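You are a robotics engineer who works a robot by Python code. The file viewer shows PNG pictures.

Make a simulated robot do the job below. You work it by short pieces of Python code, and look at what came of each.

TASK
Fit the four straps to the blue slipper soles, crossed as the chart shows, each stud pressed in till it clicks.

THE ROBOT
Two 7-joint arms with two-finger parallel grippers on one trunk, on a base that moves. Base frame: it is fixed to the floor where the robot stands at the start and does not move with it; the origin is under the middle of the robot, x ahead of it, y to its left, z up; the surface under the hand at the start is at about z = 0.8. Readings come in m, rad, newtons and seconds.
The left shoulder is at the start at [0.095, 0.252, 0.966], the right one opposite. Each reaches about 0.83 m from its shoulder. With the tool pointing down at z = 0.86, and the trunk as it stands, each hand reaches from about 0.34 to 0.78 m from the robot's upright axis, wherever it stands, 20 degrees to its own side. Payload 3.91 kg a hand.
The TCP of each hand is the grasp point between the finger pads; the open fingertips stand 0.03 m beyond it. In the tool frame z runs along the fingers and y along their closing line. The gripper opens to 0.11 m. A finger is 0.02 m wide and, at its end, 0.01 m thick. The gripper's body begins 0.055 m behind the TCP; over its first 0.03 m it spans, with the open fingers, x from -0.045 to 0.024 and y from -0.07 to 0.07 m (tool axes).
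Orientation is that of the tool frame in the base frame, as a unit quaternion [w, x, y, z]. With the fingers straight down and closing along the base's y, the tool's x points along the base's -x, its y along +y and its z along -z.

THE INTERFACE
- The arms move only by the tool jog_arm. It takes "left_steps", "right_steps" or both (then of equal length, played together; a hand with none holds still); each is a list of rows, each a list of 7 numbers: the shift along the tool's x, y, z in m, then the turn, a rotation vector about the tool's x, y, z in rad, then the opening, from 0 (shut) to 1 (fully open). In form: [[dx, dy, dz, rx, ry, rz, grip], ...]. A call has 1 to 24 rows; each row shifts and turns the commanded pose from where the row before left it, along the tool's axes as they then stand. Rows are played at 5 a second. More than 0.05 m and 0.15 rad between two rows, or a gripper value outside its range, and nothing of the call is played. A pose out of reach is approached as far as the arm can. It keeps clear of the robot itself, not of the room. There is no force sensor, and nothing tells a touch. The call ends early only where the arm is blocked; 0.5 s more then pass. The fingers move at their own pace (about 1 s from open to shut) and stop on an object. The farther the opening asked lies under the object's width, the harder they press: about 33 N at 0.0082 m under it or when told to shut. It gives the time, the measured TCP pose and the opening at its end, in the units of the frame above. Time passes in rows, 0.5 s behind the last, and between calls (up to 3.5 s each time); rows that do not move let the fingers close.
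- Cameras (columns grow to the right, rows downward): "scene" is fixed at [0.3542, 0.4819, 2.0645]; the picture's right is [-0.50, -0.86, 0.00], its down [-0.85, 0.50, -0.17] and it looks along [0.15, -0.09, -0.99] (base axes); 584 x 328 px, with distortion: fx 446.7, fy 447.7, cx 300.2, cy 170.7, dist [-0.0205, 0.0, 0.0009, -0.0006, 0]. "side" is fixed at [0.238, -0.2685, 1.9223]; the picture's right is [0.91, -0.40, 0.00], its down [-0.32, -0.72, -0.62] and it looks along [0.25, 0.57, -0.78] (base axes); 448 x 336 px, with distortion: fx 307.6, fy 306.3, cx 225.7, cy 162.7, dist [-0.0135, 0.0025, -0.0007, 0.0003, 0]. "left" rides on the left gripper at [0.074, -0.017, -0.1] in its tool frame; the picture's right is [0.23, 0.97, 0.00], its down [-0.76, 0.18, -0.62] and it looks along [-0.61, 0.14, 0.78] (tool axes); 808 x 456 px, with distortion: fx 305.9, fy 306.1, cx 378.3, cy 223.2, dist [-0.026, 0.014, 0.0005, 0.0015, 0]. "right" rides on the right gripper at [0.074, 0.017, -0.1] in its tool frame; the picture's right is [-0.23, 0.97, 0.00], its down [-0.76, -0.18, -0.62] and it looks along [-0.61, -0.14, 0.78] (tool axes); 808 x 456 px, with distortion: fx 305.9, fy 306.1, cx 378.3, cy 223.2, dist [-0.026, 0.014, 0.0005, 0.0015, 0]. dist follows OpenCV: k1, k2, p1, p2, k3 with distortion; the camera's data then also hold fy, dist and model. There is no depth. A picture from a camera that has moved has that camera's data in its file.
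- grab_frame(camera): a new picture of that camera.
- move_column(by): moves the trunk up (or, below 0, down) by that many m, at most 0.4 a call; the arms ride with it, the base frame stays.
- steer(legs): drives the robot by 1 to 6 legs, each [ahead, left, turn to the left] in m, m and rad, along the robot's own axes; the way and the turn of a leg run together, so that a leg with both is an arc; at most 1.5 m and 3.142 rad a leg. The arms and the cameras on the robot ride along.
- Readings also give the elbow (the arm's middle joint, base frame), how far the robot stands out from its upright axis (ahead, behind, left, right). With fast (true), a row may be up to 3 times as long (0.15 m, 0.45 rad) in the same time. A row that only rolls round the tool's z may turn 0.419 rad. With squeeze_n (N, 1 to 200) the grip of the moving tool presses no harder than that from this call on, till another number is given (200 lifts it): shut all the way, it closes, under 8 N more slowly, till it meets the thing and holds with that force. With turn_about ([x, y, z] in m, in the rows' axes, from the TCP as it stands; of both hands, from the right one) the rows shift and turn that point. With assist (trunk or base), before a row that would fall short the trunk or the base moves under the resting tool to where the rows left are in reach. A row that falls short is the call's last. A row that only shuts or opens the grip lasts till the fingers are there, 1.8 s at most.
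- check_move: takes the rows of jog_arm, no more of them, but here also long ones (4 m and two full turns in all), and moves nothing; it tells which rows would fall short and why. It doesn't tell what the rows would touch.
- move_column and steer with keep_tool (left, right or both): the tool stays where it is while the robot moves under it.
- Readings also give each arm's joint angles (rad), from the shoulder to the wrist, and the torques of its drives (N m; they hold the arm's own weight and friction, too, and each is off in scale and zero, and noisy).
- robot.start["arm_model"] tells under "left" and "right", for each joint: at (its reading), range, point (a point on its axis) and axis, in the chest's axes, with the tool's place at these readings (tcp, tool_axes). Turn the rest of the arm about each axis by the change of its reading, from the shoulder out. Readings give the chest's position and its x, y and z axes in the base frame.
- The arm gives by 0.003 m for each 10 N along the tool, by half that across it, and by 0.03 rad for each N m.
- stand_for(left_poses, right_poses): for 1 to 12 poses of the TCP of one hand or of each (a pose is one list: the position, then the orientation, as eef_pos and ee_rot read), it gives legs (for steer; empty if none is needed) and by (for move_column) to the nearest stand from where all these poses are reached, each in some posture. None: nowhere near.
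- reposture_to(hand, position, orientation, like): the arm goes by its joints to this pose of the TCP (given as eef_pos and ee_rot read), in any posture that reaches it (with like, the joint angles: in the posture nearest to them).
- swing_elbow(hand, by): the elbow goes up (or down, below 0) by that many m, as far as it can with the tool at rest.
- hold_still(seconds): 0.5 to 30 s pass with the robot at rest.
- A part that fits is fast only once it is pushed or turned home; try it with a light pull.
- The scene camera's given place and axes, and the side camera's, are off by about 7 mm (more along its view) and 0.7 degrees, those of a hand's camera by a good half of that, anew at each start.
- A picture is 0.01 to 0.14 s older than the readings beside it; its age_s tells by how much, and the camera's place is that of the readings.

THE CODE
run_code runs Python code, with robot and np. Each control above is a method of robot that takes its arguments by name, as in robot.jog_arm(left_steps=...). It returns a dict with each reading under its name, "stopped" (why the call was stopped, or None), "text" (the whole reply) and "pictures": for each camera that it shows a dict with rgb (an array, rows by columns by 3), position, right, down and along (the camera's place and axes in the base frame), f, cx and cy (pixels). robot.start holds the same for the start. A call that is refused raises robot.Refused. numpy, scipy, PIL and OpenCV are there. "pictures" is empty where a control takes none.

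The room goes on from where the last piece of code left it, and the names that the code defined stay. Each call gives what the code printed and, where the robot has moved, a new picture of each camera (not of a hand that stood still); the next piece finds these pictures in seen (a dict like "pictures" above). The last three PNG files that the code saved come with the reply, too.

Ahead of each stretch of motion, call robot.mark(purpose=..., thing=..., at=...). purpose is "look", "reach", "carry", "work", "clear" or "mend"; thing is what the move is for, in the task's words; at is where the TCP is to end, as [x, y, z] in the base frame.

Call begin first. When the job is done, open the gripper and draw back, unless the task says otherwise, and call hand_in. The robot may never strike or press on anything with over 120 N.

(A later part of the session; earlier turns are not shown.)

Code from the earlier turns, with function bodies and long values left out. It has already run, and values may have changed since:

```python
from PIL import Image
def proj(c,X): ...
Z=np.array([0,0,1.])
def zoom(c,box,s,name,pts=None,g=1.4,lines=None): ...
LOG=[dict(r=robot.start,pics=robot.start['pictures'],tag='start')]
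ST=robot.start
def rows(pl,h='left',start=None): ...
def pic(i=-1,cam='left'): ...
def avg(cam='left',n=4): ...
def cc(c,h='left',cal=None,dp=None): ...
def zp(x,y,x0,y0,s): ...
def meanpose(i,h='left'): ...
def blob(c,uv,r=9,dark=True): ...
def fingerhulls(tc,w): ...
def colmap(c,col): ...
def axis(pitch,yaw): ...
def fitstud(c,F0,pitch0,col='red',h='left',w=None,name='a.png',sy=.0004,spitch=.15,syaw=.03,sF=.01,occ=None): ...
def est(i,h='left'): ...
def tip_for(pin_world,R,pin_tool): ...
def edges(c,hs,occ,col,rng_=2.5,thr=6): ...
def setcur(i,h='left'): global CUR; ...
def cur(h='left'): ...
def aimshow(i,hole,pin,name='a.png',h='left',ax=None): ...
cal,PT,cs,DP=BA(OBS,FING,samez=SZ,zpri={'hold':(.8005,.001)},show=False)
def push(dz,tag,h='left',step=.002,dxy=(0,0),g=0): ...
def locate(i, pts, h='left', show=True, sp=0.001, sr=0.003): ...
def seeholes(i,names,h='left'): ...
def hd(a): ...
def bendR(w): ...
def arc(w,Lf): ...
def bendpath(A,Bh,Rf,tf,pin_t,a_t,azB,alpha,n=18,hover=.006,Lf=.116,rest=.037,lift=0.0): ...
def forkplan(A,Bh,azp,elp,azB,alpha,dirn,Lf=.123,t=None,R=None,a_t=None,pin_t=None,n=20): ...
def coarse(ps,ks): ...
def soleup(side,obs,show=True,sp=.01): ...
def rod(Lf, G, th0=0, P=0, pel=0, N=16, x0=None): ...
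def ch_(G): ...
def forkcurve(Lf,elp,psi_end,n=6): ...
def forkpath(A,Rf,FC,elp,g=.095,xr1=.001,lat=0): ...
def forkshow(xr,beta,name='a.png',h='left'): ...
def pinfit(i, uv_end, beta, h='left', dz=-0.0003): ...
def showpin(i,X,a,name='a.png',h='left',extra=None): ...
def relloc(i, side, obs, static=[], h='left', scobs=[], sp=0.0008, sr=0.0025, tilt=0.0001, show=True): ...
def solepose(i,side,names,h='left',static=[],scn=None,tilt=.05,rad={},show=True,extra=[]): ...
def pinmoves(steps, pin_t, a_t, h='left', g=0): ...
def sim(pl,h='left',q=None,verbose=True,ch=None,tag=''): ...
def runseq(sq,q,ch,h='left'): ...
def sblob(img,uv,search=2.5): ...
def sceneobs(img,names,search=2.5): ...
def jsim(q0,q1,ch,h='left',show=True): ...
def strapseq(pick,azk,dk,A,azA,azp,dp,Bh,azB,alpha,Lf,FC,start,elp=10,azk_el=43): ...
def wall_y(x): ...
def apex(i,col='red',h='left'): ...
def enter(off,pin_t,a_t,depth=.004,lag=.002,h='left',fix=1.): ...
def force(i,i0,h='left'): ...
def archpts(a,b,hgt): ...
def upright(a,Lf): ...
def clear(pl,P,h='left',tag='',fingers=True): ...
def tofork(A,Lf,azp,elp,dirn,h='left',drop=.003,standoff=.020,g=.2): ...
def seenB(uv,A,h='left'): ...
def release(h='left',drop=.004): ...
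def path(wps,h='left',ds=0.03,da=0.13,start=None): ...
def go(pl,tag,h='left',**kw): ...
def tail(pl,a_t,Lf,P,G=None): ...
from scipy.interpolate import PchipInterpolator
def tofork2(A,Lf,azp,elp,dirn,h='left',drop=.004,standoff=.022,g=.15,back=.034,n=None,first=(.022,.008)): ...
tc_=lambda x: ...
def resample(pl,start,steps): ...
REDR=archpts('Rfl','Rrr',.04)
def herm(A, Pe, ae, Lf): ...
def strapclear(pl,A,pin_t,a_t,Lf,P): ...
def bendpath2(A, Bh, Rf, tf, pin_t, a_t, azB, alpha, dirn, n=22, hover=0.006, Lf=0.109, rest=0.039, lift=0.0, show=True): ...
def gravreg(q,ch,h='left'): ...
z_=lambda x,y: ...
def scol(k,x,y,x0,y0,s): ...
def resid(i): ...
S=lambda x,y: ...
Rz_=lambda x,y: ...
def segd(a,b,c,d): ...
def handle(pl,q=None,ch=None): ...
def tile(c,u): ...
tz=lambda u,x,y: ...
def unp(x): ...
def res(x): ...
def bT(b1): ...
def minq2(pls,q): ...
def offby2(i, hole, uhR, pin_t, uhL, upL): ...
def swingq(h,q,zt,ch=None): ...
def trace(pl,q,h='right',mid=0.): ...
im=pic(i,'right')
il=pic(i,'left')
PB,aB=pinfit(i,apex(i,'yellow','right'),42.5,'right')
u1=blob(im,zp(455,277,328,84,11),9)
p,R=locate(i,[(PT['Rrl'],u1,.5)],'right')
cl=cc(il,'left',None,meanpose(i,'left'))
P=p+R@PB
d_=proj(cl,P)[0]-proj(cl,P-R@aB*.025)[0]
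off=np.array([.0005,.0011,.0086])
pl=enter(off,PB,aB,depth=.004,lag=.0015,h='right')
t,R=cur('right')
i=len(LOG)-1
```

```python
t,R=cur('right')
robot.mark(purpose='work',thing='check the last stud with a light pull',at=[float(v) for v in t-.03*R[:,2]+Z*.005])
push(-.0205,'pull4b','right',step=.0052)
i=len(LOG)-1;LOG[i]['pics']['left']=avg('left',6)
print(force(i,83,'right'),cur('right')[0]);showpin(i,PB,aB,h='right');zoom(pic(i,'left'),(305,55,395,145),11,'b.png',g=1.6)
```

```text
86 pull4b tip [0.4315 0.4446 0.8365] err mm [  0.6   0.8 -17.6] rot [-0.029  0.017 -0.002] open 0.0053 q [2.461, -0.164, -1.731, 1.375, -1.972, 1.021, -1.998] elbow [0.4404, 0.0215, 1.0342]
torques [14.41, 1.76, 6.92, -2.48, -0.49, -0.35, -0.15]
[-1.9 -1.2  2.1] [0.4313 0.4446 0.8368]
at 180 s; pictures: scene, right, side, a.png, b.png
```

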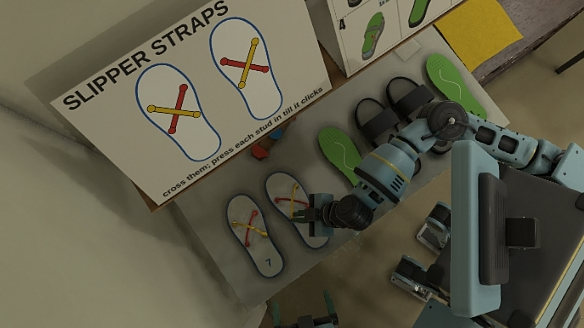

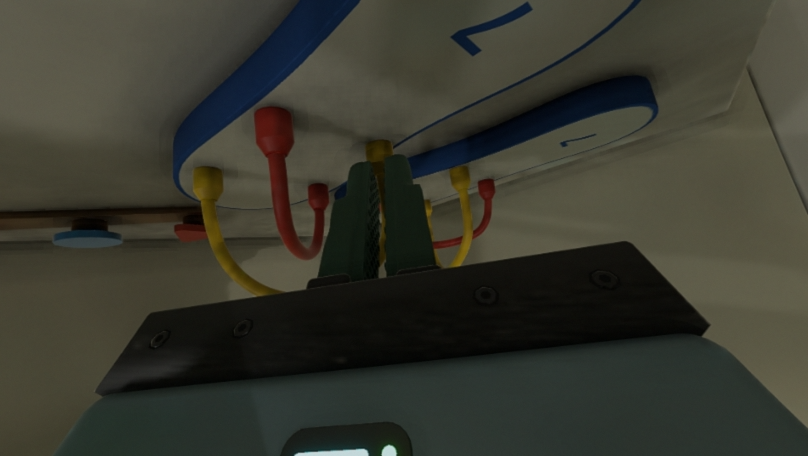

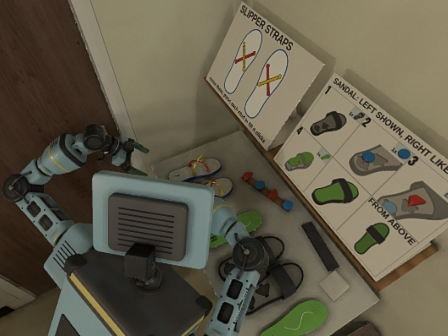

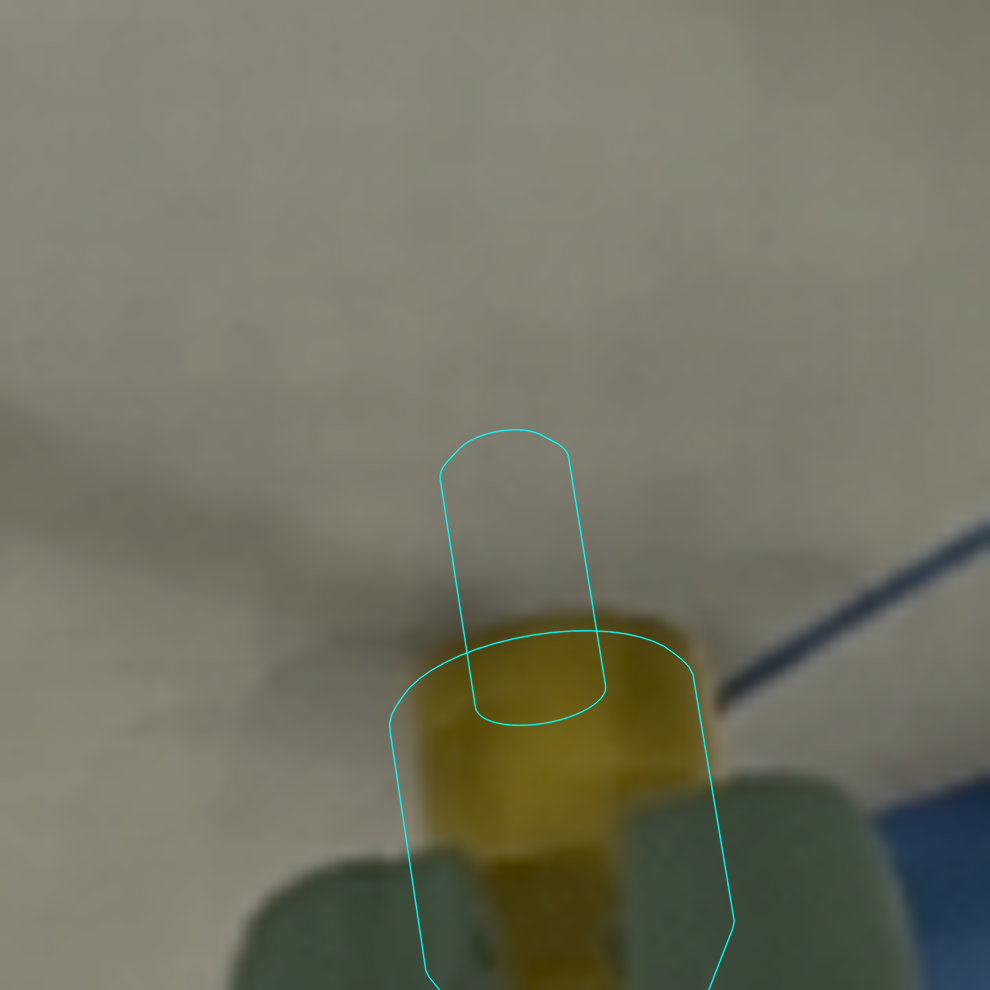

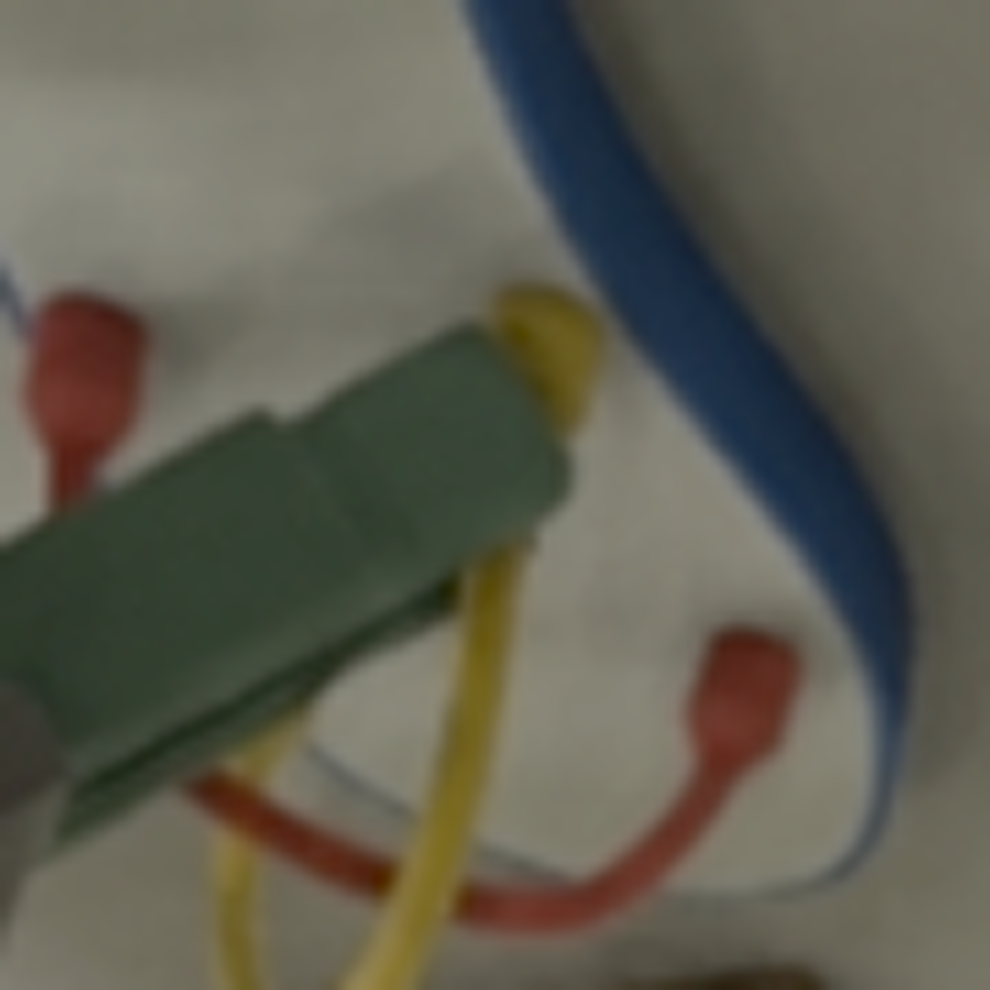

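```python
t,R=cur('right');t1=t-Z*.003;hb=hd(240)
tp=np.array([.43,.30,.975])
P=PchipInterpolator([0,.2,.5,1],[t1,t1+.02*hb+[0,0,.012],t1+.042*hb+[0,0,.07],tp])
ss=np.array([.1,.2,.3,.42,.54,.66,.78,.88,.96,1])
pl=[(t1,R,0),(t1,R,.16)]+[(P(s),R,np.interp(s,[0,.5,.96],[.16,.16,1])) for s in ss]
YELR=archpts('Rfr','Rrl',.062)
sim(pl,'right');clear(pl,REDR,'right','red');clear(pl[4:],YELR,'right','yellow');tr_,_=trace(pl,np.array(ST['right_joint angles']));print(np.round(tr_[:,2],3))
msg=robot.check_move(right_steps=rows(pl,'right'))['text'];print(msg)
if 'every row' in msg:
    robot.mark(purpose='clear',thing='finished right slipper',at=tc_(pl[-1]))
    go(pl,'final','right');i=len(LOG)-1;LOG[i]['pics']={'right':avg('right',4),'left':avg('left',8)}
    sc=avg('scene',8);zoom(sc,(120,5,350,290),4,'a.png');zoom(pic(i,'left'),(255,0,525,180),5,'b.png',g=1.6)
```

```text
n 12 err 0.0000 margin 0.24 (j2) ledge 0.101 wall 0.282 bodyz 0.880 camz 0.861 armz 0.941 q [ 2.56  0.23 -1.39  1.85 -1.83  1.36 -2.04] el [ 0.49 -0.1   1.08]
red clear {'body': (0.037, 1), 'top': (0.04, 0), 'cam': (0.102, 1), 'wrist': (0.094, 1), 'finger': (0.006, 3)}
yellow clear {'body': (0.073, 0), 'top': (0.075, 0), 'cam': (0.162, 0), 'wrist': (0.134, 0), 'finger': (0.017, 0)}
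[1.034 1.034 1.039 1.046 1.056 1.071 1.083 1.095 1.105 1.112 1.116 1.118]
every row is in reach
87 final tip [0.43   0.2996 0.9752] err mm [-0.  -0.4  0.2] rot [ 0.004  0.003 -0.008] open 0.1101 q [2.644, 0.244, -1.478, 1.861, -1.785, 1.276, -2.002] elbow [0.4867, -0.1078, 1.1081]
at 183 s; pictures: scene, right, side, a.png, b.png
```

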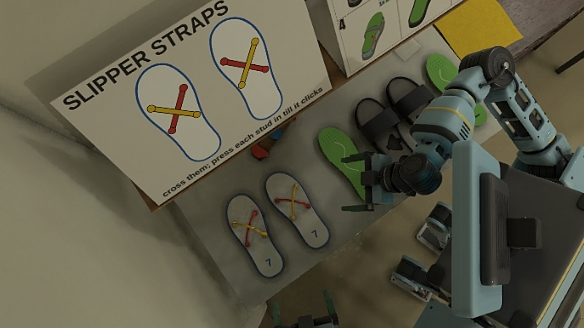

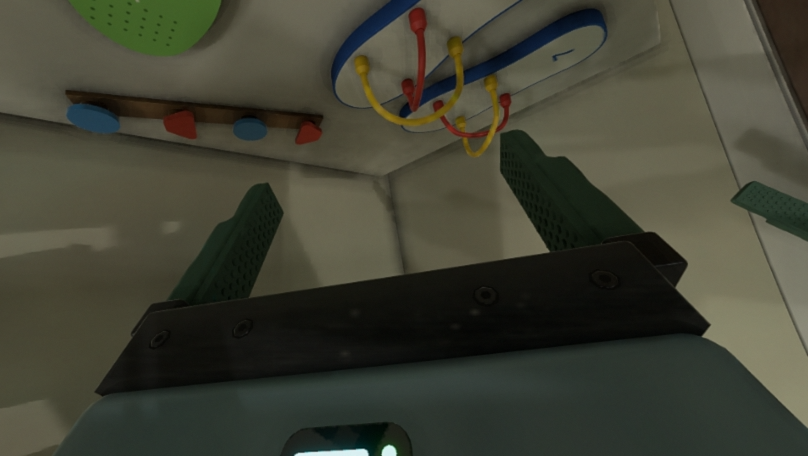

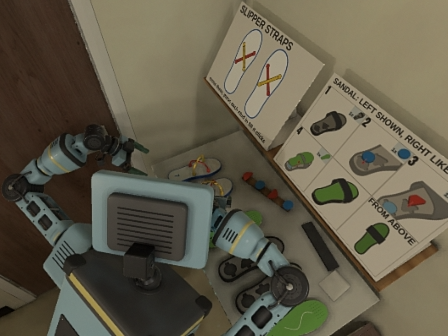

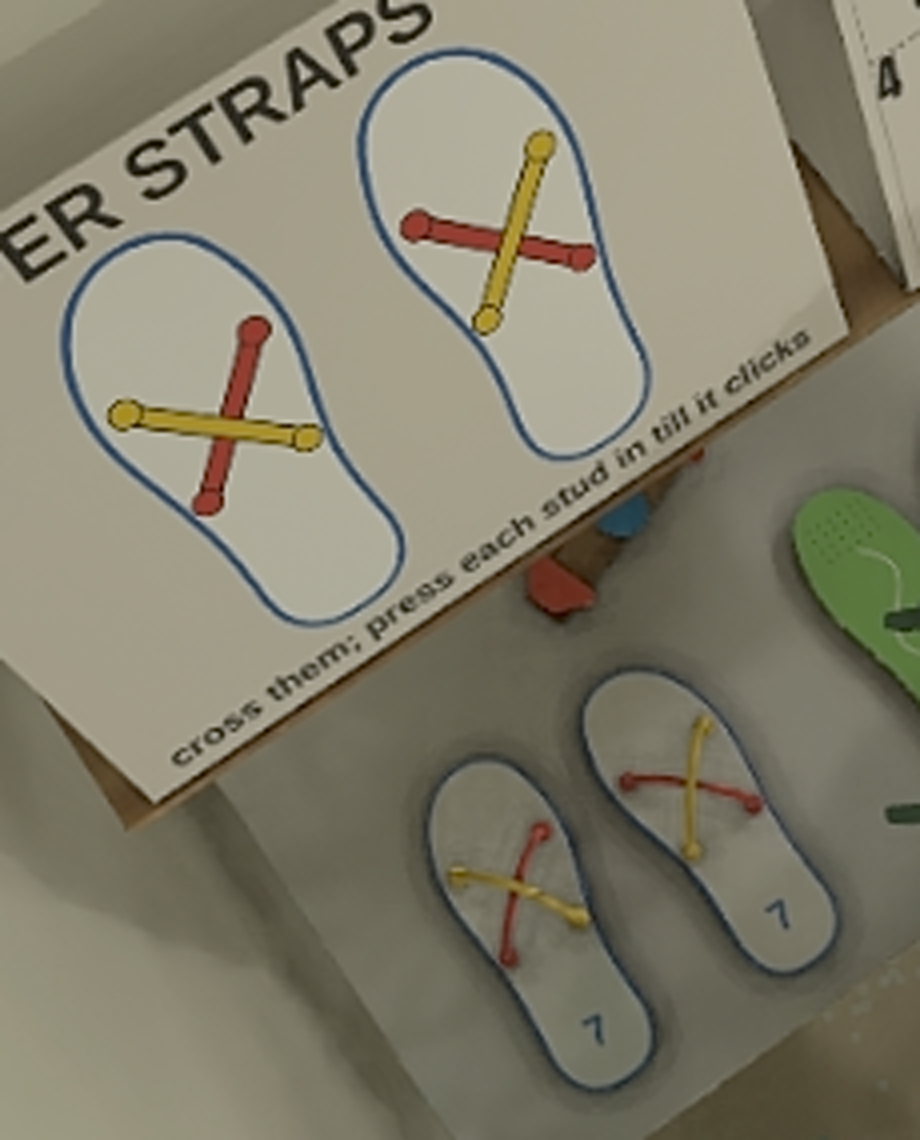

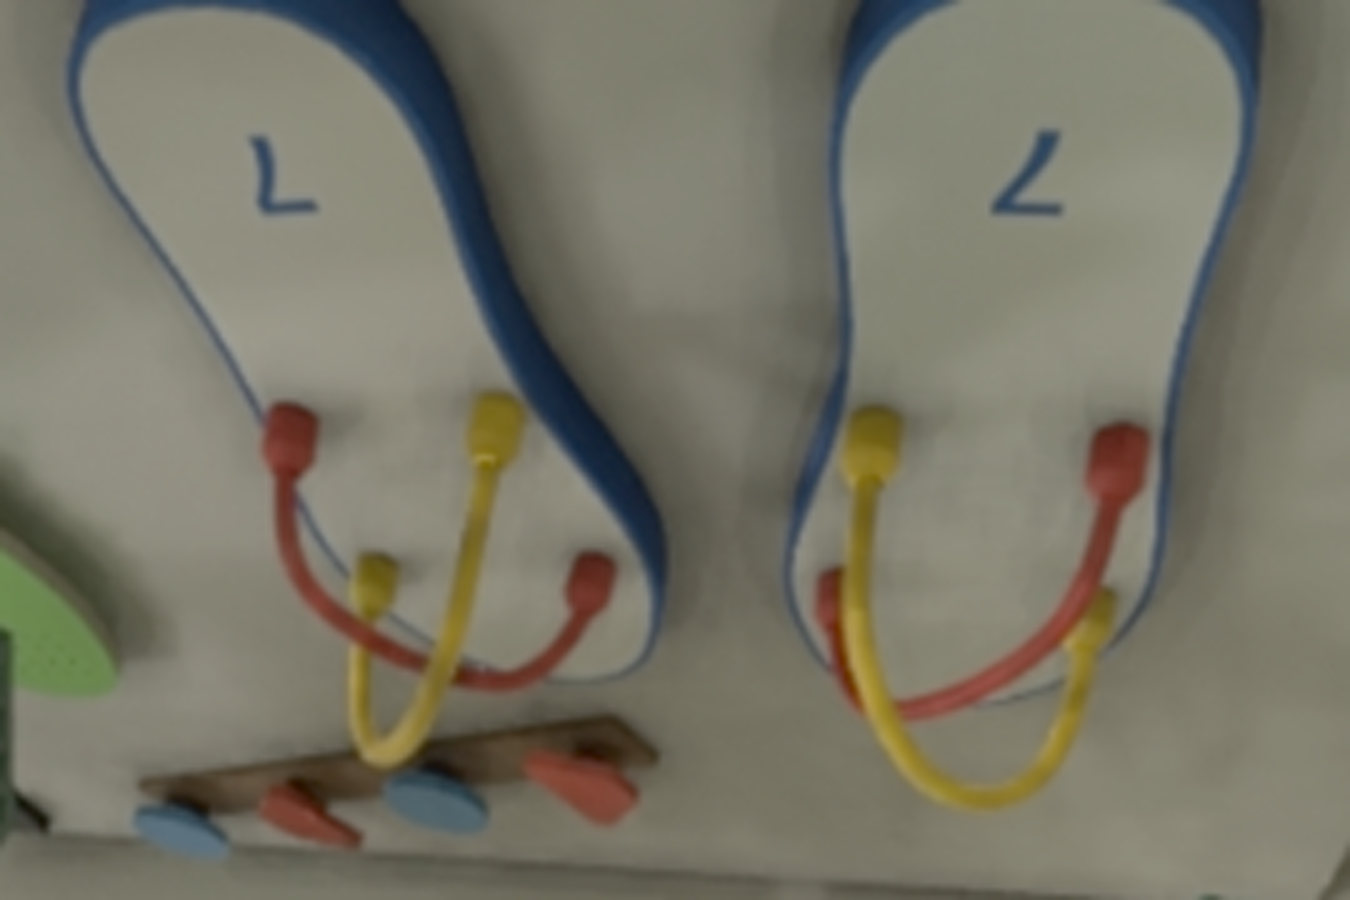

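```python
s0=robot.start['pictures']['scene'];d0=robot.start['pictures']['side'];sd=avg('side',8)
Image.fromarray(np.vstack([zoom(s0,(160,0,540,320),2.6,None),zoom(sc,(160,0,540,320),2.6,None)])).save('a.png')
Image.fromarray(np.hstack([zoom(d0,(60,100,390,336),2.6,None),zoom(sd,(60,100,390,336),2.6,None)])).save('b.png')
zoom(pic(87,'right'),(325,0,535,170),6,'c.png',g=1.7)
print(resid(87),ST['left_opening'],ST['right_opening'],ST['chest position'])
```

```text
[-0.5  0.5  0.1 -0.1  0.1 -0.1  0. ] 0.1095 0.1101 [0.0696, 0.0277, 0.9819]
at 183 s; pictures: a.png, b.png, c.png
```

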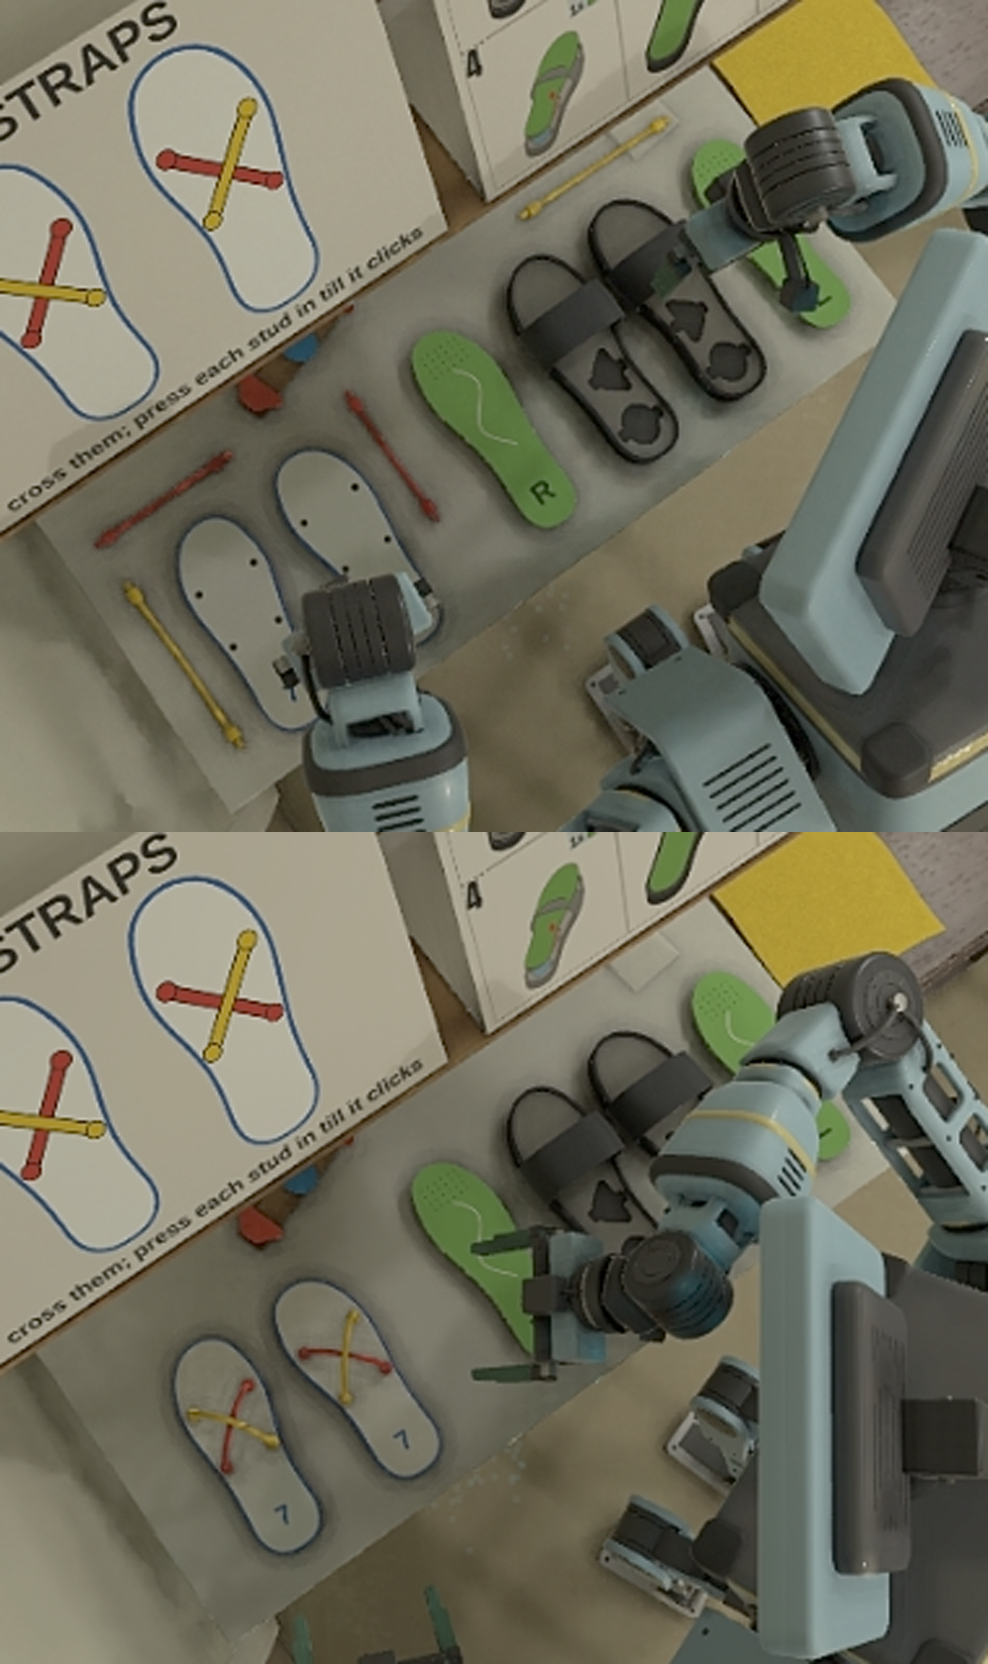

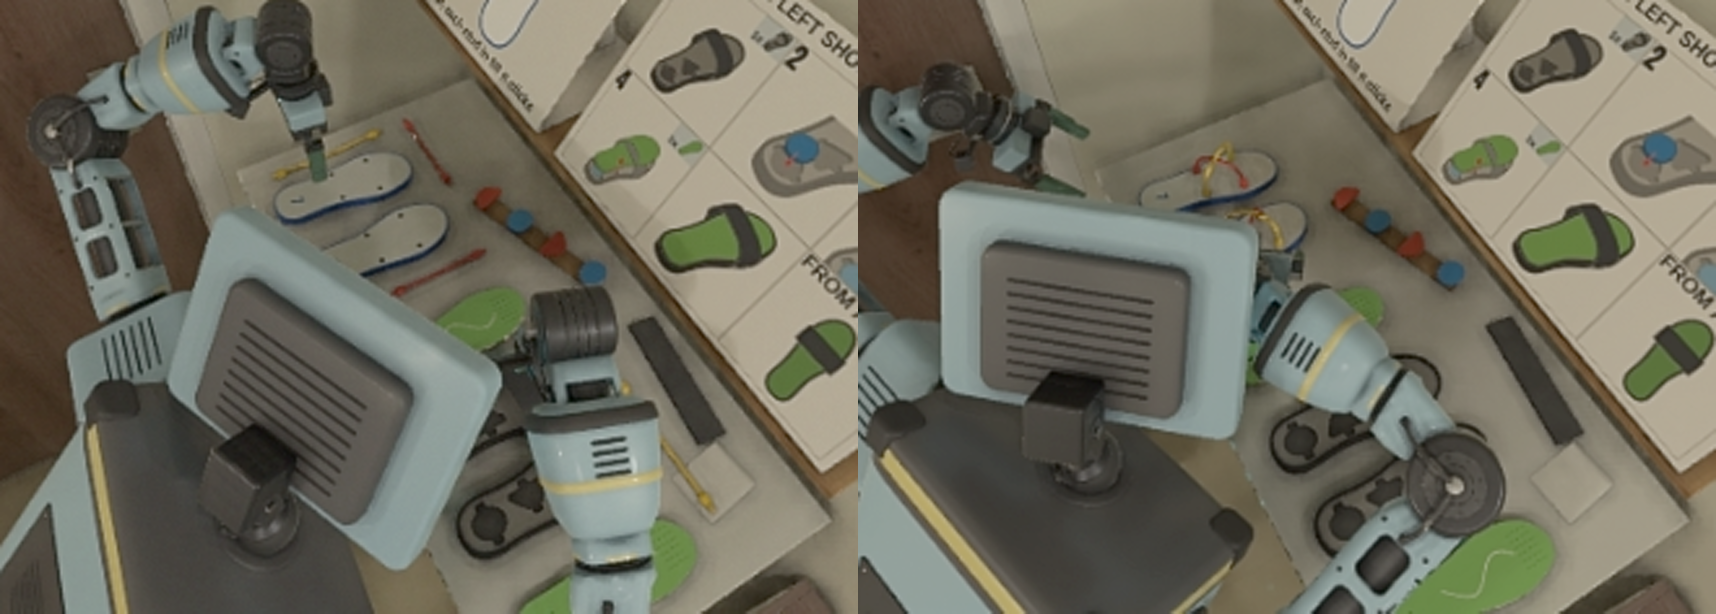

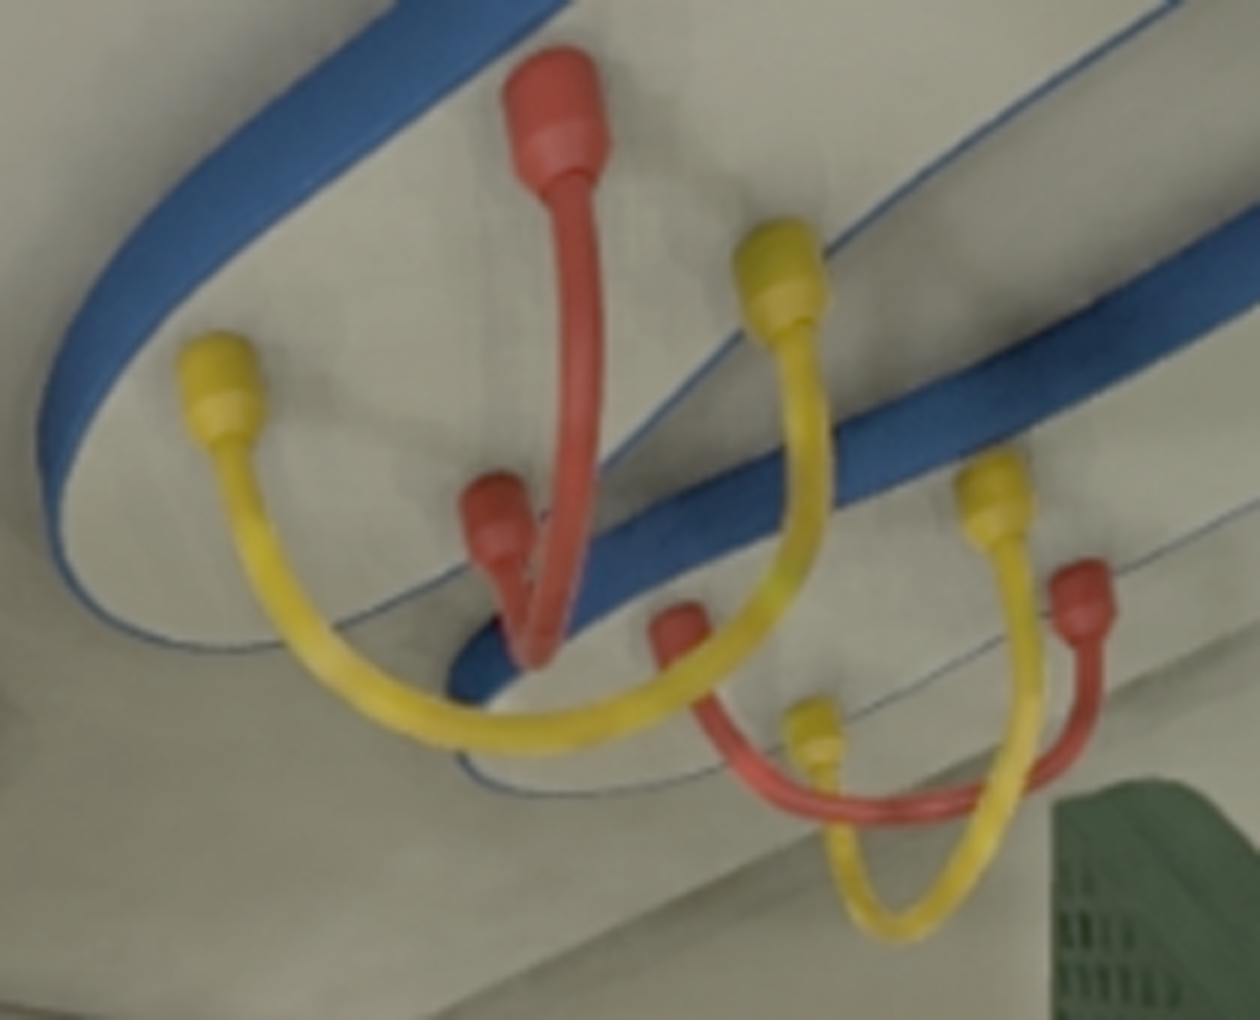

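Request:
hand_in()

```text
Handed in.
```

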